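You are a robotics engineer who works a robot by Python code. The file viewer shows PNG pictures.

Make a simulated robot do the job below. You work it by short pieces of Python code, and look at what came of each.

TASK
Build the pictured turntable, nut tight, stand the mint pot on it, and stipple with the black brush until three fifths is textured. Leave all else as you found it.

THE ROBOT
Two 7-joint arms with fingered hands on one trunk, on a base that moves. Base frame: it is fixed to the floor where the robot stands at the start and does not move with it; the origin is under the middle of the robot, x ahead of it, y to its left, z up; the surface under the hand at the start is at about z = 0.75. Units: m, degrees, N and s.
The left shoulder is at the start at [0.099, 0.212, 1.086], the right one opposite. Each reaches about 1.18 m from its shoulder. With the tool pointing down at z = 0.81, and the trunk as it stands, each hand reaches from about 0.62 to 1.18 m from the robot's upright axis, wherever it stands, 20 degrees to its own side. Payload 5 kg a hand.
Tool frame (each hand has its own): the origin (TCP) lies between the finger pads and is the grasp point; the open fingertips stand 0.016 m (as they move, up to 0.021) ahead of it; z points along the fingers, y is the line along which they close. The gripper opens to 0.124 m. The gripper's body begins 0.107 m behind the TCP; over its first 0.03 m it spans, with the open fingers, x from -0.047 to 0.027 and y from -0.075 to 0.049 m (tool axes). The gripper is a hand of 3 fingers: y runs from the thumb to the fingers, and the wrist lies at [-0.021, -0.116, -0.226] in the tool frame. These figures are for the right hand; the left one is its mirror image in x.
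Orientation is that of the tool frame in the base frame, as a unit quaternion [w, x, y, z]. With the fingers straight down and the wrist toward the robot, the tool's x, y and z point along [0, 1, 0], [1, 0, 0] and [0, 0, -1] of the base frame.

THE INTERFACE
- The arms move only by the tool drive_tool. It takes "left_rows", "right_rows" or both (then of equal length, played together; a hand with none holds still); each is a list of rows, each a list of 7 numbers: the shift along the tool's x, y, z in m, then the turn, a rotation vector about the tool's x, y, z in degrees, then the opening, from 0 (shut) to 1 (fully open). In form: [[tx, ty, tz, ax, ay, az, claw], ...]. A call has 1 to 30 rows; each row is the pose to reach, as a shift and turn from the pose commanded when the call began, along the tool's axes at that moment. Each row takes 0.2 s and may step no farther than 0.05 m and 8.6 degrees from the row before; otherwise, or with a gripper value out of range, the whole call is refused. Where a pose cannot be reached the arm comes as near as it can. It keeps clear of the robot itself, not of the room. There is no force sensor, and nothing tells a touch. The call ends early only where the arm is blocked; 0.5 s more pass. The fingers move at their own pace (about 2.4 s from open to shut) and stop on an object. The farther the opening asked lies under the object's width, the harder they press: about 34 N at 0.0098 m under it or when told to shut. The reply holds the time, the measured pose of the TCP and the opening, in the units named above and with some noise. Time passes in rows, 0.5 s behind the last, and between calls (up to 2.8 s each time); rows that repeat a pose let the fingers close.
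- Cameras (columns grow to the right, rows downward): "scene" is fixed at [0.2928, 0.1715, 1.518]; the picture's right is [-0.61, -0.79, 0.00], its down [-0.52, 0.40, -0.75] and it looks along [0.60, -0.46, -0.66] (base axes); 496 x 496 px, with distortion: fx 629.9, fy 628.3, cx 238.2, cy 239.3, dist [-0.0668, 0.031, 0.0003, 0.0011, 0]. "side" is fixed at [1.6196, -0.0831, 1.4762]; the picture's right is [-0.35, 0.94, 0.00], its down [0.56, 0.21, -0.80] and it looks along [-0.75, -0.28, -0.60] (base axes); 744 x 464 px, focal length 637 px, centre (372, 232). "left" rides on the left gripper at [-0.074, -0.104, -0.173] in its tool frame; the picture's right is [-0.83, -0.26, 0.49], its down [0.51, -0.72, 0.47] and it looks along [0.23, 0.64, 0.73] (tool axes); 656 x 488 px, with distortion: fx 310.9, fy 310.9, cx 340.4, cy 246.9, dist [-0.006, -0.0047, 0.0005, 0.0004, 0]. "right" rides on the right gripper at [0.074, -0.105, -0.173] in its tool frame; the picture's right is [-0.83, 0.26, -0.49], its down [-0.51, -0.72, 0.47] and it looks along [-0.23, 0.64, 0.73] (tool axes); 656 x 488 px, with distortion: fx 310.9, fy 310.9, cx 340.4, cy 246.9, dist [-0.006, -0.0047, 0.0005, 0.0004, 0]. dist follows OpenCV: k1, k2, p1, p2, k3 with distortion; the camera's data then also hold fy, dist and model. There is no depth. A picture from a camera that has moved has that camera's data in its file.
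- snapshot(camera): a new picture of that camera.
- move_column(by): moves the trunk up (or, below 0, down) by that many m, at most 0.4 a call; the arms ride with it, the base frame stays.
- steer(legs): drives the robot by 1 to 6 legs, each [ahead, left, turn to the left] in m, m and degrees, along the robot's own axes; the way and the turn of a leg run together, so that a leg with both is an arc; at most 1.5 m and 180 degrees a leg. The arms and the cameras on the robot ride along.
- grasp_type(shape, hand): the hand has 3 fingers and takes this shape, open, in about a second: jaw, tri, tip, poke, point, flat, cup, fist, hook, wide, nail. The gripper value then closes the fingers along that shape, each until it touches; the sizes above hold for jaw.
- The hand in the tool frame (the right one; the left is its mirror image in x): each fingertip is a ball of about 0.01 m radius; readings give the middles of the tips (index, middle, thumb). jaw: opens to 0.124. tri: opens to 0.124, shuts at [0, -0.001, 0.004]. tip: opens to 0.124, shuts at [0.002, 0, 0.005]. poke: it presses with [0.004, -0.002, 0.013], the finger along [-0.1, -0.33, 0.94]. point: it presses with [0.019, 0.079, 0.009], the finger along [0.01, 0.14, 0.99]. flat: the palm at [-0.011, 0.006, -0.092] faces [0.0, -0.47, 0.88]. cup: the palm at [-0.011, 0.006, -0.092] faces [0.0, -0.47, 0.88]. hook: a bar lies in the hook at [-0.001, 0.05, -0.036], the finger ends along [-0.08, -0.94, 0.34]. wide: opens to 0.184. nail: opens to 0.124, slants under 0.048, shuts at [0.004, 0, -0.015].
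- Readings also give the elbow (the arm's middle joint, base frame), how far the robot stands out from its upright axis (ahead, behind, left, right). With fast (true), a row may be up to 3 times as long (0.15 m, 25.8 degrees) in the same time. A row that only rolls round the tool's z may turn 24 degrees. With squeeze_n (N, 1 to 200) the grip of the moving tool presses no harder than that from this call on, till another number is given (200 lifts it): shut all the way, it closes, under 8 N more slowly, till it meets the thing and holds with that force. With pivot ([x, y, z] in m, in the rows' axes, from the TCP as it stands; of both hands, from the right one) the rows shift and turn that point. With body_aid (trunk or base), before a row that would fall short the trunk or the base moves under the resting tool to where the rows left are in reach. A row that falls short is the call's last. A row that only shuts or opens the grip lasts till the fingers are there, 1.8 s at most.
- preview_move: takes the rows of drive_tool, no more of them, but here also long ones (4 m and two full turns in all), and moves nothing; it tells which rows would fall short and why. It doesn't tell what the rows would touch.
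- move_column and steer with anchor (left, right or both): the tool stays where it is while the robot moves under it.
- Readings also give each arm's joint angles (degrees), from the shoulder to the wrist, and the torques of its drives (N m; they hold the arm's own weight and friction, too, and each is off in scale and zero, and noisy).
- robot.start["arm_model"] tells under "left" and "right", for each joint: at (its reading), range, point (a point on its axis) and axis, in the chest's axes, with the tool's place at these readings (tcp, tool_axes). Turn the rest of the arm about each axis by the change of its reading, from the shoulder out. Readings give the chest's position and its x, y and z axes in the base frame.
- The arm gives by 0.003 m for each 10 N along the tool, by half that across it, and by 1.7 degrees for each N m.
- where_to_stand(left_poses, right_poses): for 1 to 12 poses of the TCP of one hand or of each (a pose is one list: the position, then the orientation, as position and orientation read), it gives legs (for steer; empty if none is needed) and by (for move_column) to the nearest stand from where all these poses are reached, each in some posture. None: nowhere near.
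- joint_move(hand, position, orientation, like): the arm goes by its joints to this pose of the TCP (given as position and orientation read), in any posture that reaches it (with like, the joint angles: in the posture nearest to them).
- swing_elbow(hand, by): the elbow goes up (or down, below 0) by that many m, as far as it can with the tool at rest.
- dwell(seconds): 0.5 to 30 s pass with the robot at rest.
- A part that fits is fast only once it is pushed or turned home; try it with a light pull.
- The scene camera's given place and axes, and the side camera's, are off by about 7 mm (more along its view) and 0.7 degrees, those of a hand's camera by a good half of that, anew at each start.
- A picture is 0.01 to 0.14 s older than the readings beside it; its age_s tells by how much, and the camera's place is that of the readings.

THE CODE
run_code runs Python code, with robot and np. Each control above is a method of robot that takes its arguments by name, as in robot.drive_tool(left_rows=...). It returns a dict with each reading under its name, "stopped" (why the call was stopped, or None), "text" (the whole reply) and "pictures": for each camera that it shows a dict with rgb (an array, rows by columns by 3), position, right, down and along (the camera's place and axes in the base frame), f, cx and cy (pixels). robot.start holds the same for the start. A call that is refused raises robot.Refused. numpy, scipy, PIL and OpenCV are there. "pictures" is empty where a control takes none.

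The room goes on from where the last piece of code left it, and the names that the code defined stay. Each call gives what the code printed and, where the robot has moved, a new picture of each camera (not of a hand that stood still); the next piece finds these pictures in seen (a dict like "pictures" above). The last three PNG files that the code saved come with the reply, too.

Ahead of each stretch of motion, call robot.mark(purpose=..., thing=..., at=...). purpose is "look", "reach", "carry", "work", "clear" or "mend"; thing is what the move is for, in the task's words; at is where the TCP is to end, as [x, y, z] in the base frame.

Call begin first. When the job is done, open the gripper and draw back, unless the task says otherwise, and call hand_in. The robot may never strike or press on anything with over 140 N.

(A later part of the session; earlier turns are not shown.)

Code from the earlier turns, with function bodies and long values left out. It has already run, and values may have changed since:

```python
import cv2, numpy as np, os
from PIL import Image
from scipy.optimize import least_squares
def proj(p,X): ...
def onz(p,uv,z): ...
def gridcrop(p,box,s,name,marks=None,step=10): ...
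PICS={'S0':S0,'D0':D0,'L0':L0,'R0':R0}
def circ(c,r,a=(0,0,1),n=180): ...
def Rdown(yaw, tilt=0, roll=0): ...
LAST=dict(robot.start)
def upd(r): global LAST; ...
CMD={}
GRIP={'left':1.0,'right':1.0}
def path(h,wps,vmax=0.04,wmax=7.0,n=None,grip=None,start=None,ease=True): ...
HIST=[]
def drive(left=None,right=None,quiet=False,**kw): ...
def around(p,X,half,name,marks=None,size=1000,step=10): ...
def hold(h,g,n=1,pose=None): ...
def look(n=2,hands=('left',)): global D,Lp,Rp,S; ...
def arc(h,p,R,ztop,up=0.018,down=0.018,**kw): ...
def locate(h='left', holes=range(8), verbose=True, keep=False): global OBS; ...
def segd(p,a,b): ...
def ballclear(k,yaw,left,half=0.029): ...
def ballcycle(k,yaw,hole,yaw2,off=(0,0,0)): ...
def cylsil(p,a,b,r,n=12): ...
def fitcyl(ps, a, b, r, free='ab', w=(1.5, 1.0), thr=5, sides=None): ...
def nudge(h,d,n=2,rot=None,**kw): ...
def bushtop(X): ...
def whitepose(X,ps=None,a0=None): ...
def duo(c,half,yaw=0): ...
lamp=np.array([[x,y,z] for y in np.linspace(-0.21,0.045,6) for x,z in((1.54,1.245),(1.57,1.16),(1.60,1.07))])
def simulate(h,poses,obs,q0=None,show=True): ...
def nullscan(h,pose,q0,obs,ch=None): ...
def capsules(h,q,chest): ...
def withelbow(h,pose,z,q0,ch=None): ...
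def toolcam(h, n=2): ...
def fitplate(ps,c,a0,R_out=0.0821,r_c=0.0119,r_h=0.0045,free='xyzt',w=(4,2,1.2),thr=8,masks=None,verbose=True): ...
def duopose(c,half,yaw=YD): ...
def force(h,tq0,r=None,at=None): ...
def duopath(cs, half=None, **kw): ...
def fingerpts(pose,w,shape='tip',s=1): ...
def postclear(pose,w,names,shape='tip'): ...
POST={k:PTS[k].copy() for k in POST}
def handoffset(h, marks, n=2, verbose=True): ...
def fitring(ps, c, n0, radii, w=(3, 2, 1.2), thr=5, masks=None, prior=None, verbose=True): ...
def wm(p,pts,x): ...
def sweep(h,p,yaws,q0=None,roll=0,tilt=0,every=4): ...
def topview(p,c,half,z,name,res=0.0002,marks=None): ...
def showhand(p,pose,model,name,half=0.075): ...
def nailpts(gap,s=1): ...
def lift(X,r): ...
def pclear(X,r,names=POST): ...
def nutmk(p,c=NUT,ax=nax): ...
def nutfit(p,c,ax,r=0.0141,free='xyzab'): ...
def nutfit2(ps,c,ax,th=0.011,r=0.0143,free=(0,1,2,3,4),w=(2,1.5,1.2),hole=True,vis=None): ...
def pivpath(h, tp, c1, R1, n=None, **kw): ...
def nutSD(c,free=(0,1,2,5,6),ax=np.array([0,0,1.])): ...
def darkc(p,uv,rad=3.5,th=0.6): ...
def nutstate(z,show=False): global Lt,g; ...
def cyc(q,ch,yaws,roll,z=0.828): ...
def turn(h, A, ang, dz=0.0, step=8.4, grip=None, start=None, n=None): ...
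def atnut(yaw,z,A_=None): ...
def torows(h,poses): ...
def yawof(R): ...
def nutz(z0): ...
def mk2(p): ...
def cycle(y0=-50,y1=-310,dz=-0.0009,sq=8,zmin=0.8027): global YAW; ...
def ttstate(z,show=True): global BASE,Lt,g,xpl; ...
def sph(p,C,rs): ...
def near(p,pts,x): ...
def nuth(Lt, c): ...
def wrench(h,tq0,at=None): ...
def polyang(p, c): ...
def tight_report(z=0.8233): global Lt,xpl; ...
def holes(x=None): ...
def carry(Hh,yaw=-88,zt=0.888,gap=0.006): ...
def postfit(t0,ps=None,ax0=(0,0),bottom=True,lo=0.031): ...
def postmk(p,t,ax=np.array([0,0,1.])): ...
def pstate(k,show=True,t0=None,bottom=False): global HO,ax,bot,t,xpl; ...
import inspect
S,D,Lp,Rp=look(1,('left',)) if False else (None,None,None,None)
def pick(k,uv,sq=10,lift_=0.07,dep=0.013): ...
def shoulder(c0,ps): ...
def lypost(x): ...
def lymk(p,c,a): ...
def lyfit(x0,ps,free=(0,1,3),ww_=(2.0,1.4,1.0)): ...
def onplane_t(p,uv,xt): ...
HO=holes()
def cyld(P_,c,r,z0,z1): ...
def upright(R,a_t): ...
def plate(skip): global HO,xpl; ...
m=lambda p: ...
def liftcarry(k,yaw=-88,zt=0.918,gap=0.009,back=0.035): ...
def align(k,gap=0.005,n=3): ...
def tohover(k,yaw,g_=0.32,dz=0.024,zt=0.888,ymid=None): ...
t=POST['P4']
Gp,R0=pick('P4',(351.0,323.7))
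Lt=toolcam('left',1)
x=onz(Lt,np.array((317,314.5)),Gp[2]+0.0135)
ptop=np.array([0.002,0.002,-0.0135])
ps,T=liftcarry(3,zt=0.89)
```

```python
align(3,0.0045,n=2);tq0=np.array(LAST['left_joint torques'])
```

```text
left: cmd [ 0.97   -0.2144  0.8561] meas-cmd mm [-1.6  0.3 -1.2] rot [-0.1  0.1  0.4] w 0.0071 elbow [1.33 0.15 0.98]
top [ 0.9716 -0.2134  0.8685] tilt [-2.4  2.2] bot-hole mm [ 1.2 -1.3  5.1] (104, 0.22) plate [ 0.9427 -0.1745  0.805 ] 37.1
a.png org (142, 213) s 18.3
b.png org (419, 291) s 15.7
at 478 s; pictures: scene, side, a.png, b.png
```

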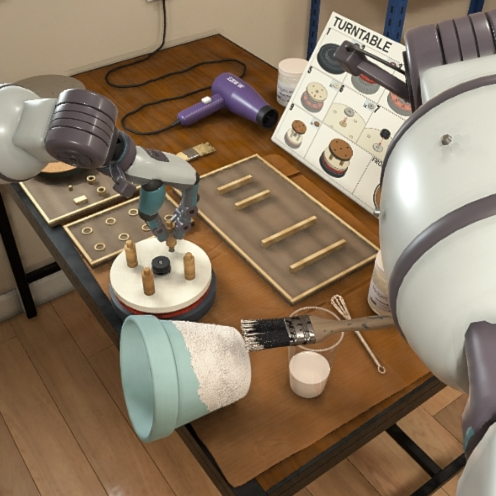

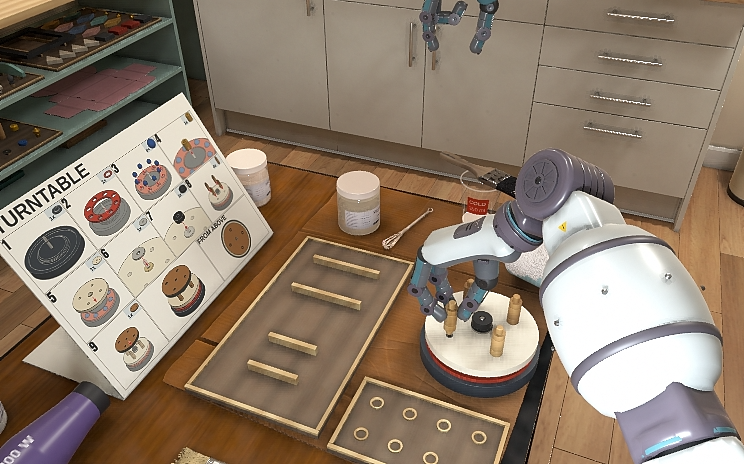

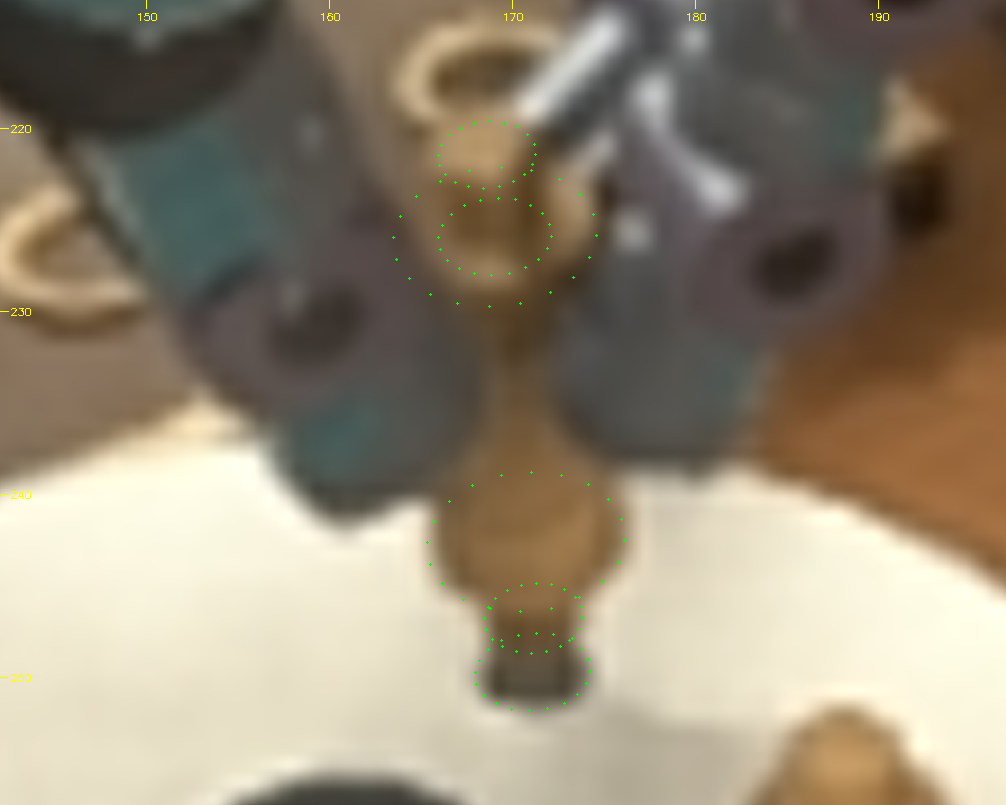

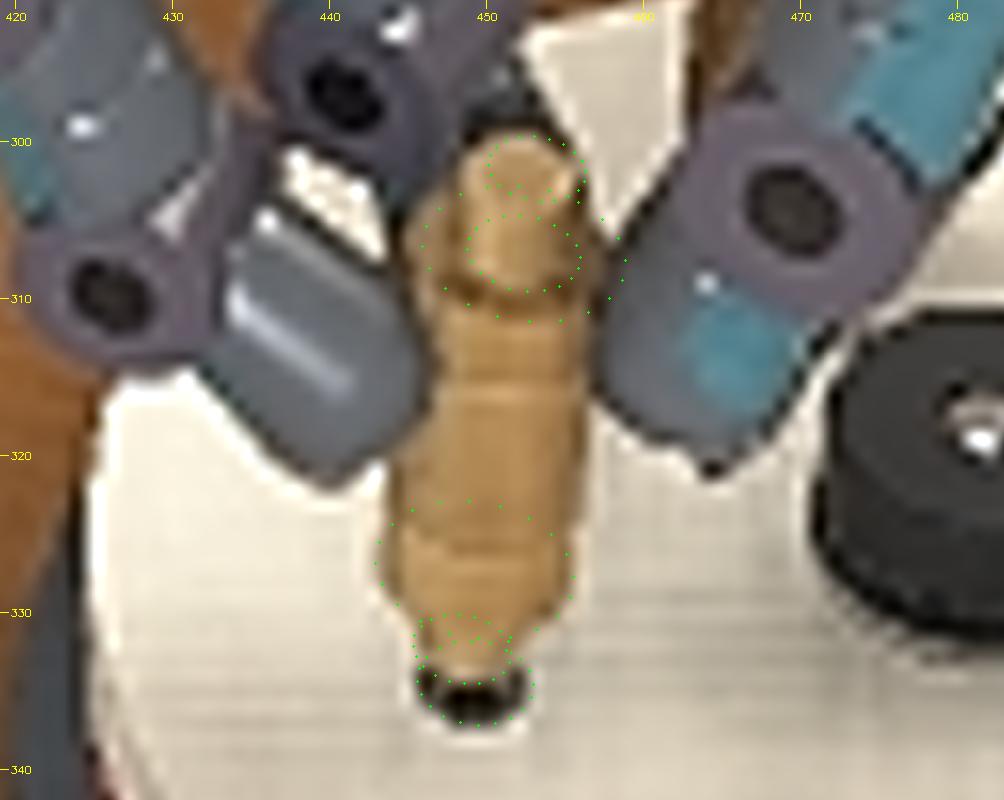

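```python
robot.mark(purpose="work",thing="wooden post",at=[0.970,-0.2143,0.839])
P0,R0=CMD['left'];o=np.array([0.0,0.0002,0])
drive(left=[(P0+o-(0,0,z),R0,0.0) for z in (0.003,0.006,0.009)]);F=force('left',tq0);print('F',F.round(1))
pstate(3,show=False,bottom=False,t0=HO[3]+(0,0,0.054))
if F[2]>-2.5 and abs(t[2]-0.8592)<0.0018:
    drive(left=[(P0+o-(0,0,z),R0,0.0) for z in (0.013,0.0172)]);print('F',force('left',tq0).round(1))
    pstate(3,bottom=False,t0=np.r_[HO[3][:2],0.8535])
```

```text
left: cmd [ 0.97   -0.2142  0.8471] meas-cmd mm [-1.9 -1.1  0.5] rot [-0.2  0.1  0.3] w 0.0071 elbow [1.33 0.15 0.98]
F [-0.3 -0.2 -0.4]
top [ 0.9732 -0.215   0.8606] tilt [0.2 0.2] bot-hole mm [-0.2 -0.3 -2.9] (104, 0.22) plate [ 0.9431 -0.175   0.805 ] 37.1
left: cmd [ 0.97   -0.2142  0.8389] meas-cmd mm [ 0.1 -2.4  1.2] rot [-0.3  0.   0.4] w 0.0072 elbow [1.33 0.15 0.98]
F [-0.2 -1.5 -4.6]
top [ 0.973  -0.216   0.8531] tilt [-0.6 -0.5] bot-hole mm [  0.4  -0.5 -10.6] (131, 0.14) plate [ 0.9431 -0.1751  0.8052] 37.1
a.png org (144, 219) s 18.5
b.png org (417, 300) s 15.9
at 480 s; pictures: scene, left, side, a.png, b.png
```

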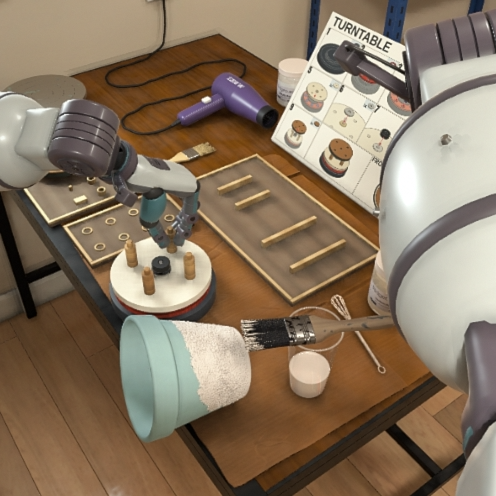

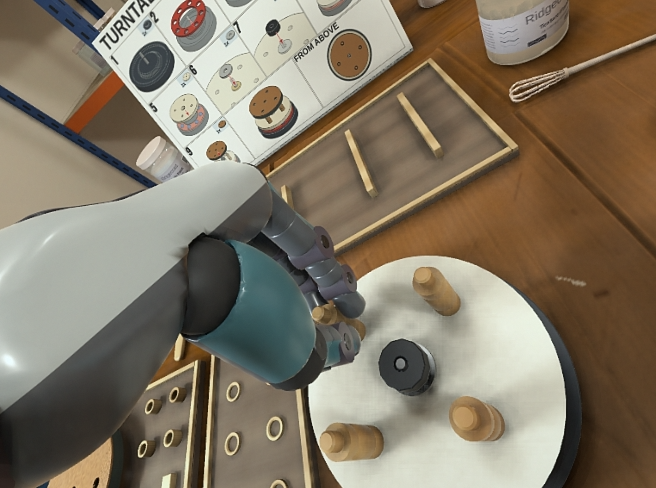

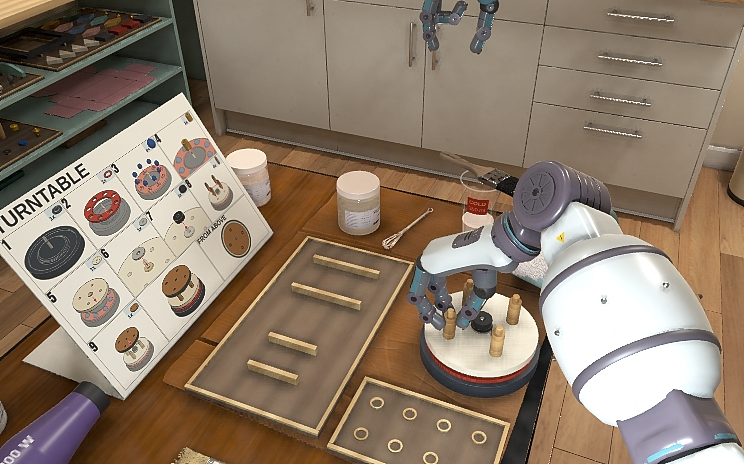

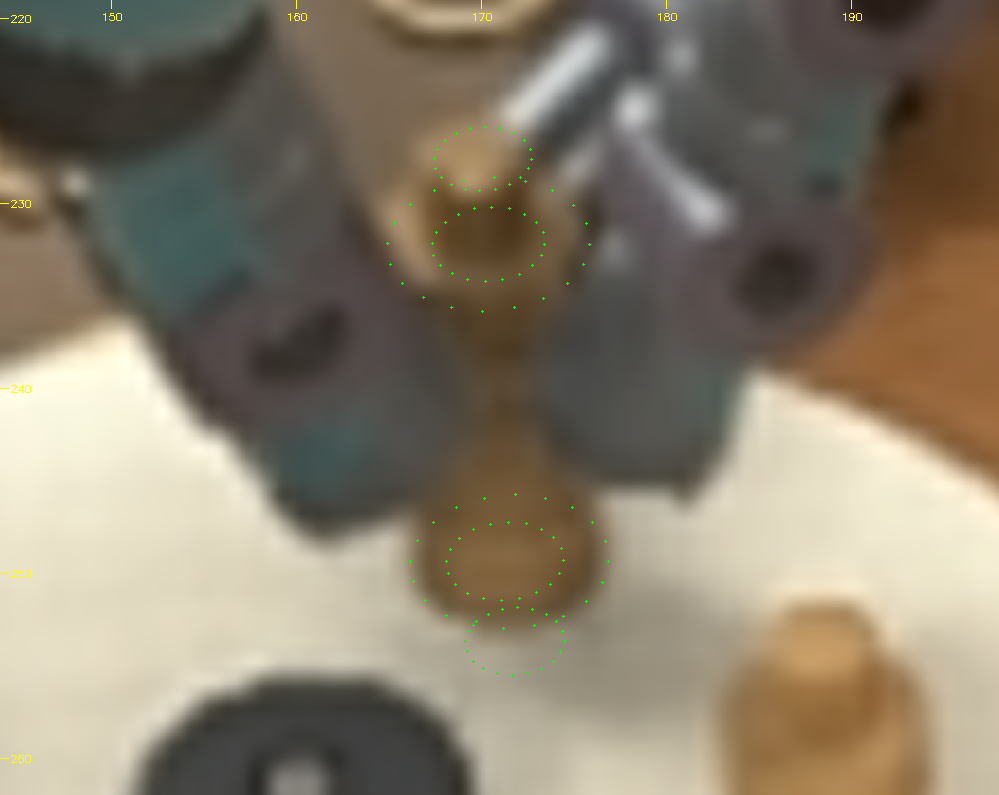

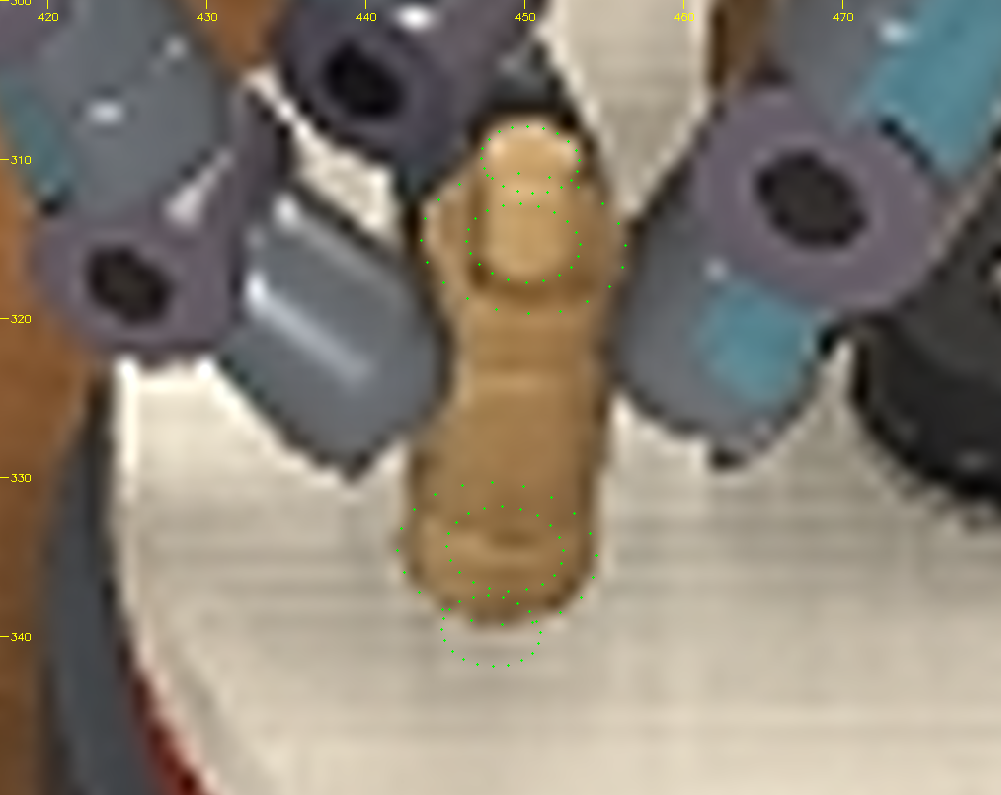

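```python
FILLED=[0,1,2,3]
seenk=set()
for h,c_,r in HIST:
    if r[h+'_shape']=='wide':
        key=tuple(np.round(np.array(r[h+'_fingertips']).ravel()*300))
        if key not in seenk: seenk.add(key);print(h,c_[0].round(4),r[h+'_position'],r[h+'_width'],r[h+'_fingertips'])
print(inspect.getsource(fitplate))
print(Hc)
topview(Lt,(1.46,-0.25),0.2,0.7846,'a.png',res=0.0004,marks=[(1.392,-0.2005,0.0746)])
Image.fromarray(Lt['rgb']).save('b.png')
```

```text
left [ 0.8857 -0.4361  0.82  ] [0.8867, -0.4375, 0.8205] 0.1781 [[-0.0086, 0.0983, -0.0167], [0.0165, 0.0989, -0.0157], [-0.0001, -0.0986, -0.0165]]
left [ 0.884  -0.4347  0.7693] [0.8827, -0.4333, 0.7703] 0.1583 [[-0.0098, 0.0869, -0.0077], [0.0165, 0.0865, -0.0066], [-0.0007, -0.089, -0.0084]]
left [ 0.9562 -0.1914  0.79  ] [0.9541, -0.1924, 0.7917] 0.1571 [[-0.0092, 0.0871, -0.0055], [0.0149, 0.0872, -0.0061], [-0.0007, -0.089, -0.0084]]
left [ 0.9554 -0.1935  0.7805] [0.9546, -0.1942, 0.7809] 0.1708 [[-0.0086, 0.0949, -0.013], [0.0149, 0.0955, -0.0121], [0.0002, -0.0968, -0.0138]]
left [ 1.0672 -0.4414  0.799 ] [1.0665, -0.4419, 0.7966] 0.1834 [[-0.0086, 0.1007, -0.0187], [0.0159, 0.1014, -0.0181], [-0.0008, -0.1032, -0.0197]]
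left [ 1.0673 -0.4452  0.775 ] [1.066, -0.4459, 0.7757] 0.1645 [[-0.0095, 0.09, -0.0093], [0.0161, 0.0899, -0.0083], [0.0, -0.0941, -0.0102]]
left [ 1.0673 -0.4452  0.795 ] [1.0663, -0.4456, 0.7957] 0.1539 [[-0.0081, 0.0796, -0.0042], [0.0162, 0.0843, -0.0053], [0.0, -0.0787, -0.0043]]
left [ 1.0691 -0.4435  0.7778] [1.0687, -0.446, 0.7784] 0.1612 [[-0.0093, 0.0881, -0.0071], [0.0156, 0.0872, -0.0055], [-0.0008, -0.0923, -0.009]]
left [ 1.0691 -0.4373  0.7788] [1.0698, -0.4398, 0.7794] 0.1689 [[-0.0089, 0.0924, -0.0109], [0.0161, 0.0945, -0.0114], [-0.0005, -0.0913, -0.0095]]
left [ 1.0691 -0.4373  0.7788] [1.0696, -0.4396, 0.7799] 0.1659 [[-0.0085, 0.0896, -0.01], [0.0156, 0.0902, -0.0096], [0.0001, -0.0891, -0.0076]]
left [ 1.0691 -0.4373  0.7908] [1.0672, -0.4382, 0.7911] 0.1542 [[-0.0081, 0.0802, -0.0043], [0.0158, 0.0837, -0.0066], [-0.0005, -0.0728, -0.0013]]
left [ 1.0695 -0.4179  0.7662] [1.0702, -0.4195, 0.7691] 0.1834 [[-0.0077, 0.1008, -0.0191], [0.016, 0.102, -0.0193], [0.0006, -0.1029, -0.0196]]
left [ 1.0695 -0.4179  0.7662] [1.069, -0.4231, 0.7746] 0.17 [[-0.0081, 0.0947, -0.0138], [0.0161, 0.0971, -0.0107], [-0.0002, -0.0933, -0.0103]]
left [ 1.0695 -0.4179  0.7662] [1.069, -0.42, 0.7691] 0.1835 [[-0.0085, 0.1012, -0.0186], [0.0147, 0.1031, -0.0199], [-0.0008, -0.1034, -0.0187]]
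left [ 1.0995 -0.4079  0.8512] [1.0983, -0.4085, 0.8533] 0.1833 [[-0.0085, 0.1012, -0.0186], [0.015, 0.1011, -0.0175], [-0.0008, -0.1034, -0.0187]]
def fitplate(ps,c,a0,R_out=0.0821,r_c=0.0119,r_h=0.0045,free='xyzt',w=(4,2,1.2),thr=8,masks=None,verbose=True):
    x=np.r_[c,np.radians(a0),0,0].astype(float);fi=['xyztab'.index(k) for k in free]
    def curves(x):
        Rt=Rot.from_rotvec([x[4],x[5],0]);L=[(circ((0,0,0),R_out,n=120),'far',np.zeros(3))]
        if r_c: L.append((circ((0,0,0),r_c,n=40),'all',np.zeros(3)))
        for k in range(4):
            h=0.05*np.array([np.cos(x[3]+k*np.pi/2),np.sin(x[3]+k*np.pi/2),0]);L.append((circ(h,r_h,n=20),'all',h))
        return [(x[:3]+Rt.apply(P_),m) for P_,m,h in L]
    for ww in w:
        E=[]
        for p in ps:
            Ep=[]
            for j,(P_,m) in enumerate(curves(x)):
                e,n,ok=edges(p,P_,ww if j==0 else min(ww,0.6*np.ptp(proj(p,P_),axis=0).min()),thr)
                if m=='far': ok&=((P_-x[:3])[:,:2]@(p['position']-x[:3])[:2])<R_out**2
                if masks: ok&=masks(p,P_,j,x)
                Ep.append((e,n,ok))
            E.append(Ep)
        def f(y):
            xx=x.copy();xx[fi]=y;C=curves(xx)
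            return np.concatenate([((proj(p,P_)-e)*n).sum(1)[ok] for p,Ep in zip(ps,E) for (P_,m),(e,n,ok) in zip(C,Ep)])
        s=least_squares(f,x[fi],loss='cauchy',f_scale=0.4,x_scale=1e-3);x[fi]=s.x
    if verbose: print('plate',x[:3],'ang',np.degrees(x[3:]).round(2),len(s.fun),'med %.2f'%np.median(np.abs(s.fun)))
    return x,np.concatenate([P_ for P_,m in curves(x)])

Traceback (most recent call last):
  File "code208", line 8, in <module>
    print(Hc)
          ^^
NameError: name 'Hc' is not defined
at 480 s; pictures: none, as the robot has not moved
```

```python
print([k for k in PICS][-10:] if isinstance(PICS,dict) else len(PICS))
CK=np.array([1.392,-0.2005,0.7846])
topview(Lt,(1.46,-0.25),0.2,0.7846,'a.png',res=0.0004,marks=[(1.392,-0.2005,0.0746)])
gridcrop(S,(0,60,140,200),7,'b.png',None,10)
gridcrop(Lt,(60,300,420,488),2.8,'c.png',None,20)
```

```text
['nutS2', 'nutL2', 'nutD2', 'nutL3', 'nutD3', 'nutL4', 'nutD4', 'nutL5', 'nutD5', 'L9']
at 480 s; pictures: a.png, b.png, c.png
```

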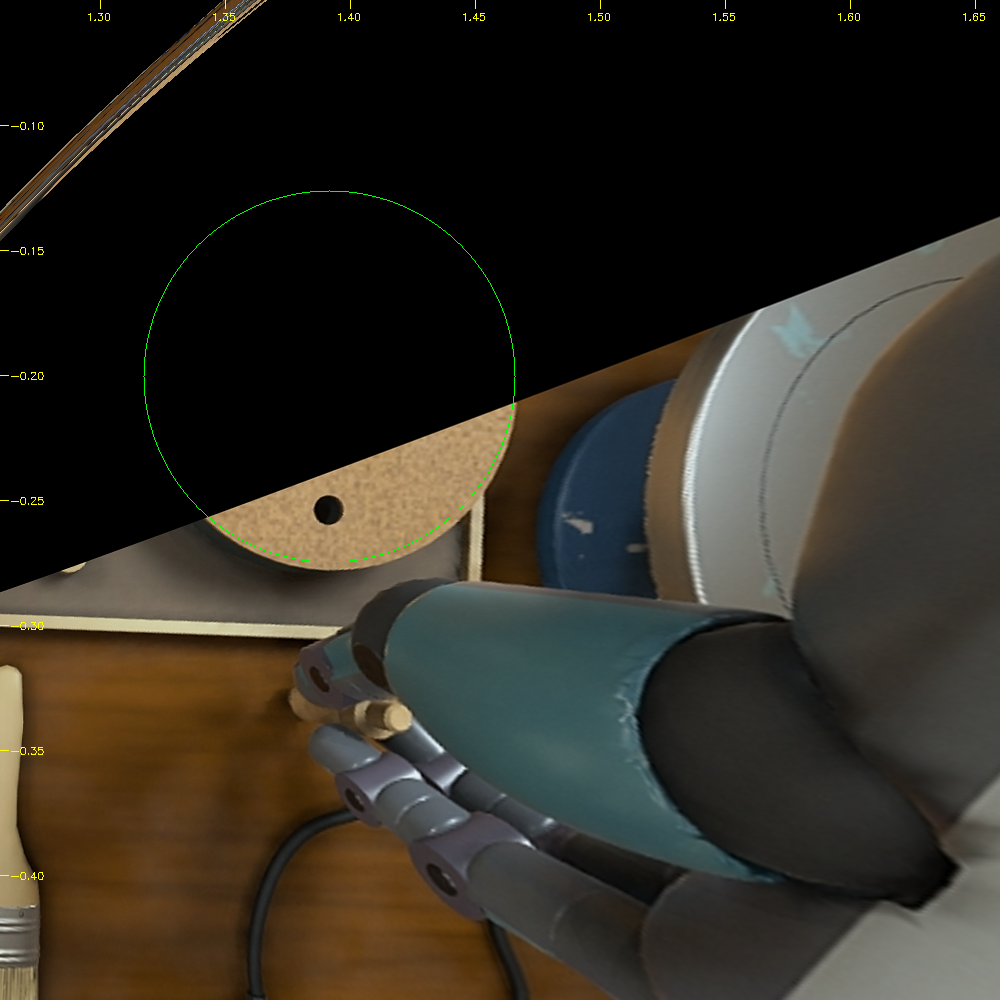

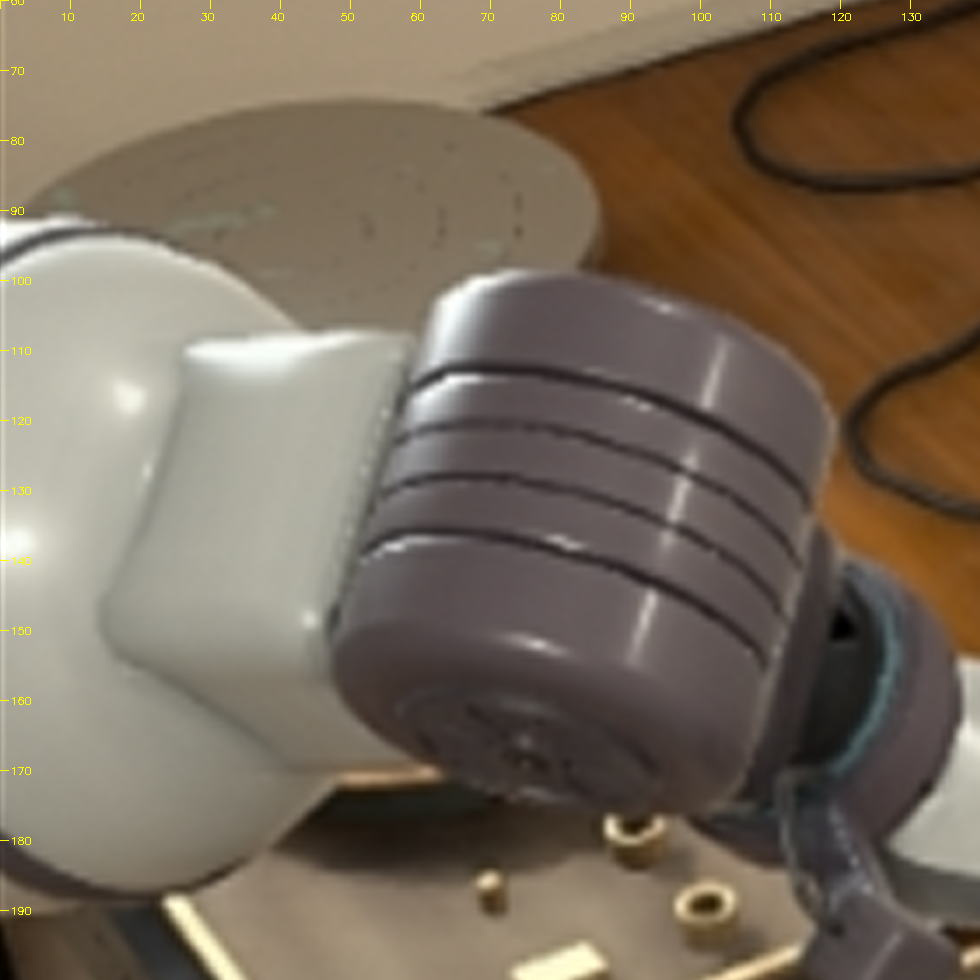

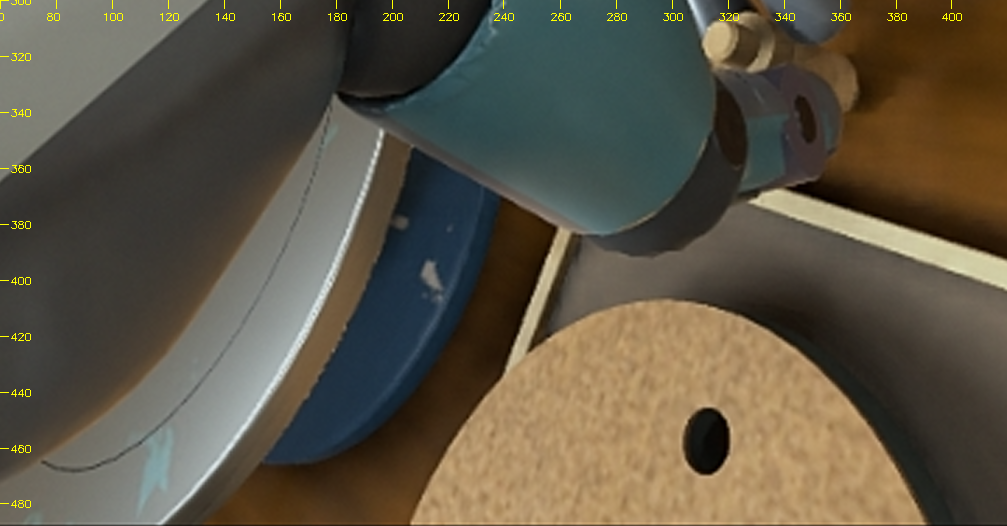

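```python
uS=np.array([(1,91),(10,84.3),(30,76.5),(50,74),(70,76.5),(82,83),(85.5,91)],float);uL=np.array([(196,347),(184,382),(168,417),(146,453),(120,485)],float)
def f(x):
    A=np.array([onz(S,u,x[2]) for u in uS]+[onz(Lt,u,x[2]) for u in uL]);return np.hypot(A[:,0]-x[0],A[:,1]-x[1])-x[3]
s=least_squares(f,[1.58,-0.25,0.83,0.1]);WH=s.x;print(WH,np.abs(s.fun).max())
wheel=np.vstack([circ(WH[:3]-(0,0,d),WH[3],n=60) for d in(0,0.013)]+[circ(WH[:3],WH[3]*0.7,n=30),circ((WH[0],WH[1],0.772),0.075,n=40)])
for yaw in (-45,-55,-65,-75,-90,-105,-115):
    R=Rdown(yaw);G=np.r_[CK[:2],0.772];P0,R0=CMD['left']
    ps=path('left',[(P0+(0,0,0.05),R0),((1.15,-0.21,0.89),None),(G+(-0.03,0,0.07),R),(G+(0,0,0.04),R),(G,R)])
    fing=G+np.array([(x,y,z) for x in(-0.009,0.016) for y,z in((0.095,-0.013),(0.092,-0.035),(0.078,-0.06),(0.05,-0.09))])@R.T
    print(yaw,'fingers-wheel %.3f'%(np.linalg.norm(fing[:,None]-wheel[None],axis=2).min()-0.012),end=' ');simulate('left',ps,dict(lamp=lamp,wheel=wheel))
```

```text
[ 1.5982 -0.2575  0.8108  0.1003] 0.0008823576995503901
-45 fingers-wheel 0.018 left q [ 37.  67. -32. 103.  27. -70.  80.] err 0.0002 elbow [1.48 0.3  1.09] xmax 1.48 {'lamp': 0.089, 'wheel': 0.057}
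-55 fingers-wheel 0.029 left q [ 36.  70. -32. 103.  30. -61.  72.] err 0.0002 elbow [1.48 0.31 1.11] xmax 1.49 {'lamp': 0.082, 'wheel': 0.062}
-65 fingers-wheel 0.042 left q [ 35.  72. -33. 102.  34. -53.  63.] err 0.0002 elbow [1.49 0.32 1.13] xmax 1.50 {'lamp': 0.071, 'wheel': 0.068}
-75 fingers-wheel 0.057 left q [ 35.  74. -34. 101.  40. -45.  52.] err 0.0002 elbow [1.5  0.32 1.14] xmax 1.51 {'lamp': 0.058, 'wheel': 0.075}
-90 fingers-wheel 0.081 left q [ 37.  76. -37.  98.  55. -36.  28.] err 0.0002 elbow [1.5  0.32 1.16] xmax 1.51 {'lamp': 0.041, 'wheel': 0.087}
-105 fingers-wheel 0.102 left q [ 40.  76. -39.  93.  77. -33.  -3.] err 0.0002 elbow [1.5  0.31 1.16] xmax 1.51 {'lamp': 0.025, 'wheel': 0.089}
-115 fingers-wheel 0.112 left q [ 41.  75. -39.  90.  90. -36. -25.] err 0.0002 elbow [1.5  0.31 1.15] xmax 1.51 {'lamp': 0.018, 'wheel': 0.089}
at 480 s; pictures: none, as the robot has not moved
```

```python
P0,R0=CMD['left'];Rk=Rdown(-52);gk=np.array([0.002,-0.002,0])   # plate centre in the tool frame
CK=np.array([1.392,-0.202,0.7846]);Hk=np.r_[CK[:2],0.828]-Rk@gk;P1_=P0+(0,0,0.002)
robot.mark(purpose="clear",thing="wooden post",at=[float(P0[0]),float(P0[1]),0.884])
drive(left=[(P1_,R0,0.0),(P1_,R0,0.2)],quiet=True)
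ps=path('left',[((P0[0],P0[1],0.881),R0),((1.06,-0.212,0.888),Rdown(-78)),(Hk+(-0.07,0,0.025),Rk),(Hk,Rk)],vmax=0.036)
ps=[(p,R,0.2 if i<3 else min(1.0,0.2+0.1*(i-2))) for i,(p,R,g) in enumerate(ps)]
simulate('left',ps,dict(lamp=lamp,wheel=wheel))
robot.mark(purpose="reach",thing="cork plate",at=[float(Hk[0]),float(Hk[1]),0.7715])
drive(left=ps)
upd(robot.grasp_type(shape='wide',hand='left'));GRIP['left']=1.0
Lt=toolcam('left',3);look(3,())
xk,mk=fitplate([Lt],CK,-3,R_out=0.0746,r_c=0.005,r_h=0.0055,free='xyt',w=(5,3,1.5),masks=lambda p,P_,j,x:(proj(p,P_)[:,0]>325)|(proj(p,P_)[:,1]>430))
around(Lt,CK,0.11,'a.png',proj(Lt,mk));around(S,CK,0.11,'b.png',proj(S,mk))
```

```text
left q [ 37.  71. -28. 106.  33. -68.  72.] err 0.0001 elbow [1.49 0.31 1.12] xmax 1.49 {'lamp': 0.084, 'wheel': 0.065}
left: cmd [ 1.3917 -0.2048  0.828 ] meas-cmd mm [-0.7  1.8  0.4] rot [-0.2 -0.1  0.1] w 0.117 elbow [1.49 0.31 1.12]
plate [ 1.3926 -0.2022  0.7846] ang [-1.72  0.    0.  ] 115 med 0.30
a.png org (218, 224) s 3.5
b.png org (6, 108) s 9.5
at 486 s; pictures: scene, left, side, a.png, b.png
```

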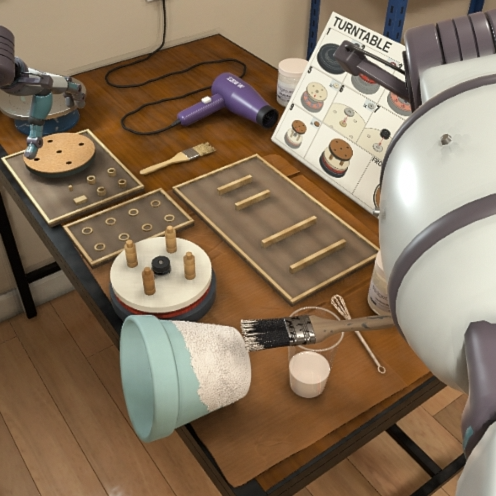

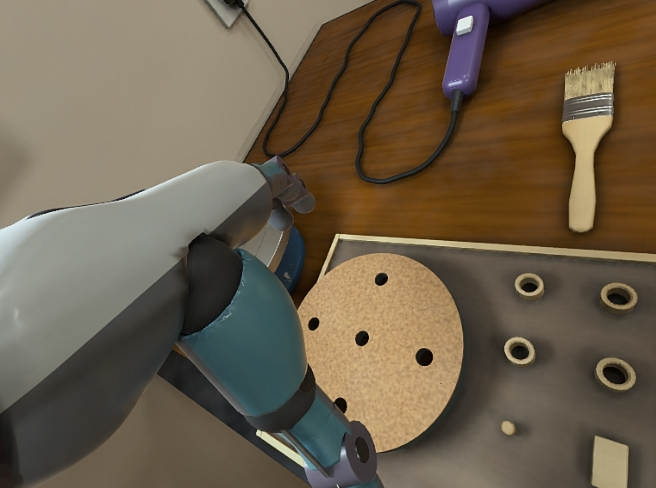

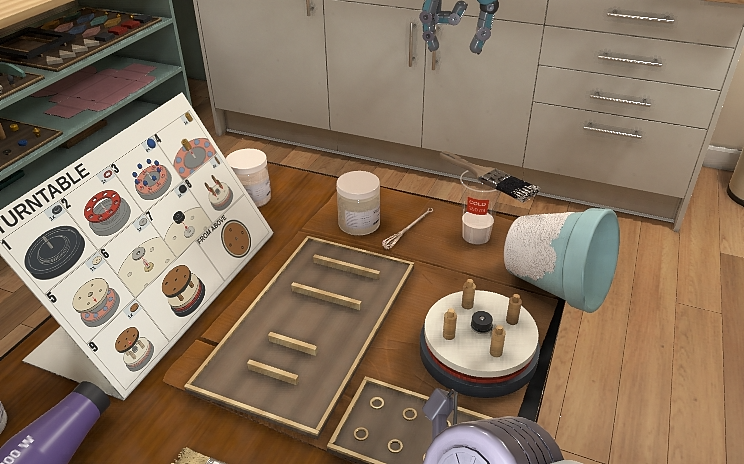

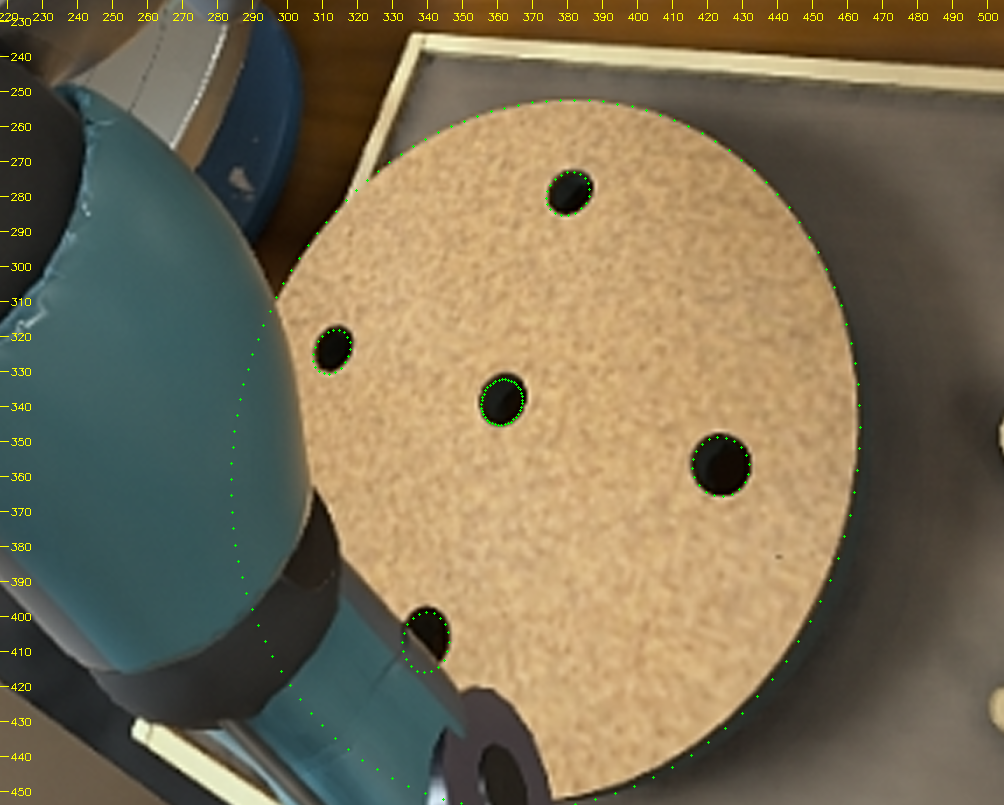

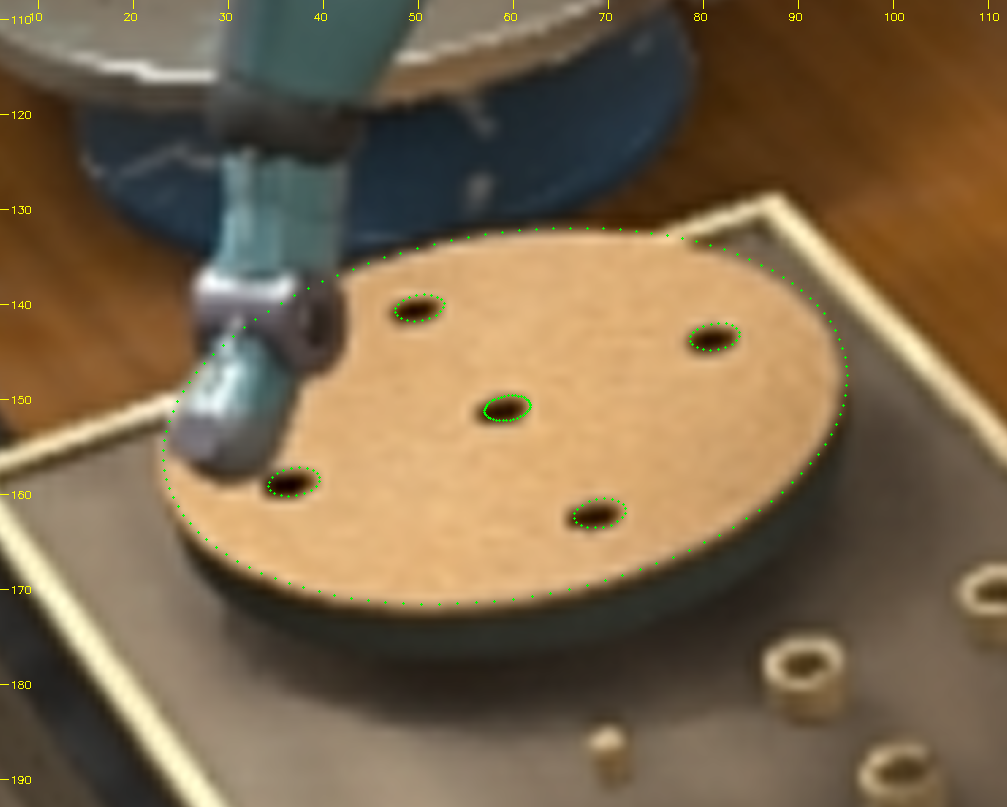

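```python
hs=[(313.3,323.5),(380.8,278.7),(424.0,357.0)];hc=(361.5,338.3)
for z in (0.781,0.783,0.7846,0.786):
    H_=np.array([onz(Lt,np.array(u),z) for u in hs]);c_=onz(Lt,np.array(hc),z);print(z,c_.round(4),np.linalg.norm(H_-c_,axis=1).round(4),np.degrees(np.arctan2(*(H_-c_)[:,1::-1].T)).round(1))
msk=lambda p,P_,j,x:((proj(p,P_)[:,0]>305)&(proj(p,P_)[:,1]<385))|(proj(p,P_)[:,0]>385)
for Ro in (0.0735,0.074,0.0746,0.075):
    xk,mk=fitplate([Lt],CK,-2,R_out=Ro,r_c=0.0055,r_h=0.0058,free='xyztab',w=(4,2,1.2),masks=msk)
around(Lt,CK,0.11,'a.png',proj(Lt,mk))
```

```text
0.781 [ 1.3946 -0.2031  0.781 ] [0.0506 0.051  0.0509] [ -2.3 -92.1 178. ]
0.783 [ 1.3935 -0.2029  0.783 ] [0.0501 0.0505 0.0505] [ -2.3 -92.1 178. ]
0.7846 [ 1.3925 -0.2026  0.7846] [0.0498 0.0502 0.0501] [ -2.3 -92.1 178. ]
0.786 [ 1.3917 -0.2025  0.786 ] [0.0494 0.0498 0.0498] [ -2.3 -92.1 178. ]
plate [ 1.392  -0.2028  0.7857] ang [-2.07  0.06  0.44] 138 med 0.21
plate [ 1.3926 -0.2029  0.7847] ang [-2.    0.29  0.12] 138 med 0.13
plate [ 1.3932 -0.203   0.7835] ang [-1.94  0.51 -0.24] 139 med 0.21
plate [ 1.3935 -0.2031  0.783 ] ang [-1.9   0.8  -0.47] 139 med 0.28
a.png org (218, 224) s 3.5
at 486 s; pictures: a.png
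```

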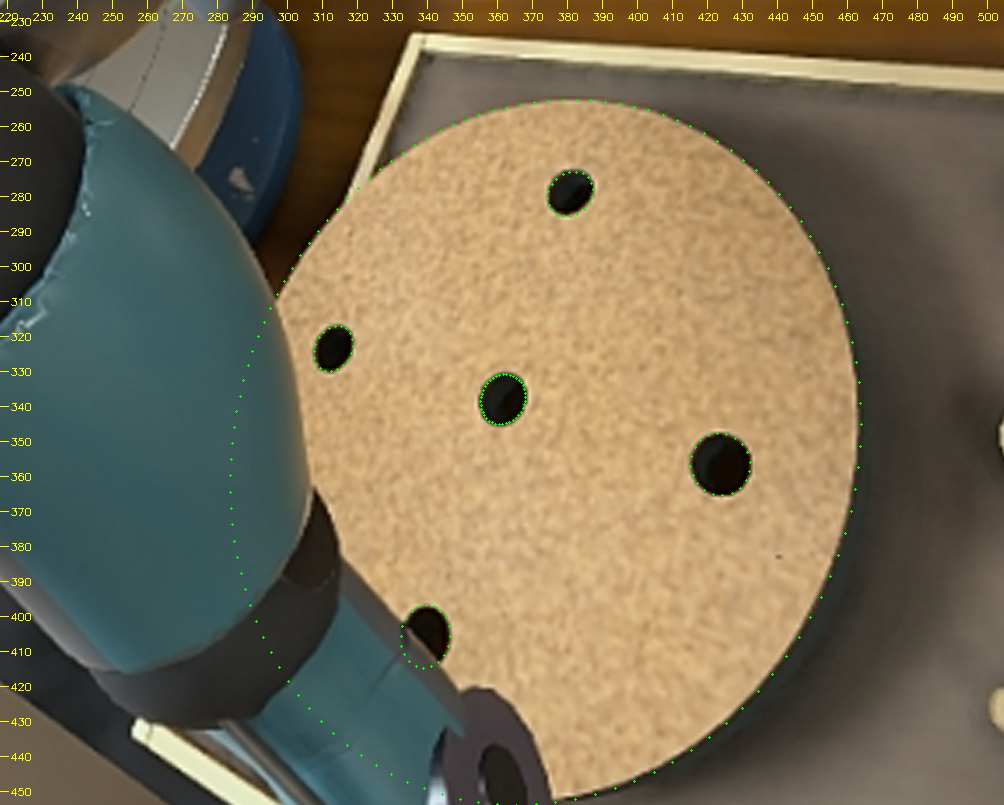

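```python
CK=np.array([1.3926,-0.2028,0.7846]);gk=np.array([0.002,-0.001,0]);Gk=np.r_[CK[:2],0.7715]-Rk@gk
dn=path('left',[(np.r_[Gk[:2],0.812],Rk),(Gk,Rk)],vmax=0.014,grip=0.94)
tq0=np.array(LAST['left_joint torques'])
drive(left=dn);print(force('left',tq0).round(1));tq0=np.array(LAST['left_joint torques'])
drive(left=hold('left',0.755,2),squeeze_n=18);print(LAST['left_fingertips'],force('left',tq0).round(1))
Lt=toolcam('left',2);look(2,())
xk,mk=fitplate([Lt],CK,-2,R_out=0.074,r_c=0.0055,r_h=0.0058,free='xyztab',w=(4,2,1.2),masks=msk)
around(Lt,CK,0.12,'a.png',proj(Lt,mk));around(S,CK,0.11,'b.png')
```

```text
left: cmd [ 1.3916 -0.2048  0.7715] meas-cmd mm [-0.7  0.7  0.1] rot [-0.1 -0.   0.1] w 0.1728 elbow [1.48 0.31 1.1 ]
[ 0.2 -0.2 -1.2]
left: cmd [ 1.3916 -0.2048  0.7715] meas-cmd mm [-1.2  2.1  2.8] rot [-0.5 -0.3  0.2] w 0.1425 elbow [1.48 0.31 1.1 ]
[[-0.0081, 0.08, -0.0011], [0.0156, 0.0777, -0.0004], [-0.0008, -0.083, -0.0037]] [-0.   0.3 -1.6]
plate [ 1.3916 -0.2035  0.7833] ang [-1.61  1.42  0.16] 104 med 0.15
a.png org (132, 164) s 2.7
b.png org (6, 108) s 9.5
at 489 s; pictures: scene, left, side, a.png, b.png
```

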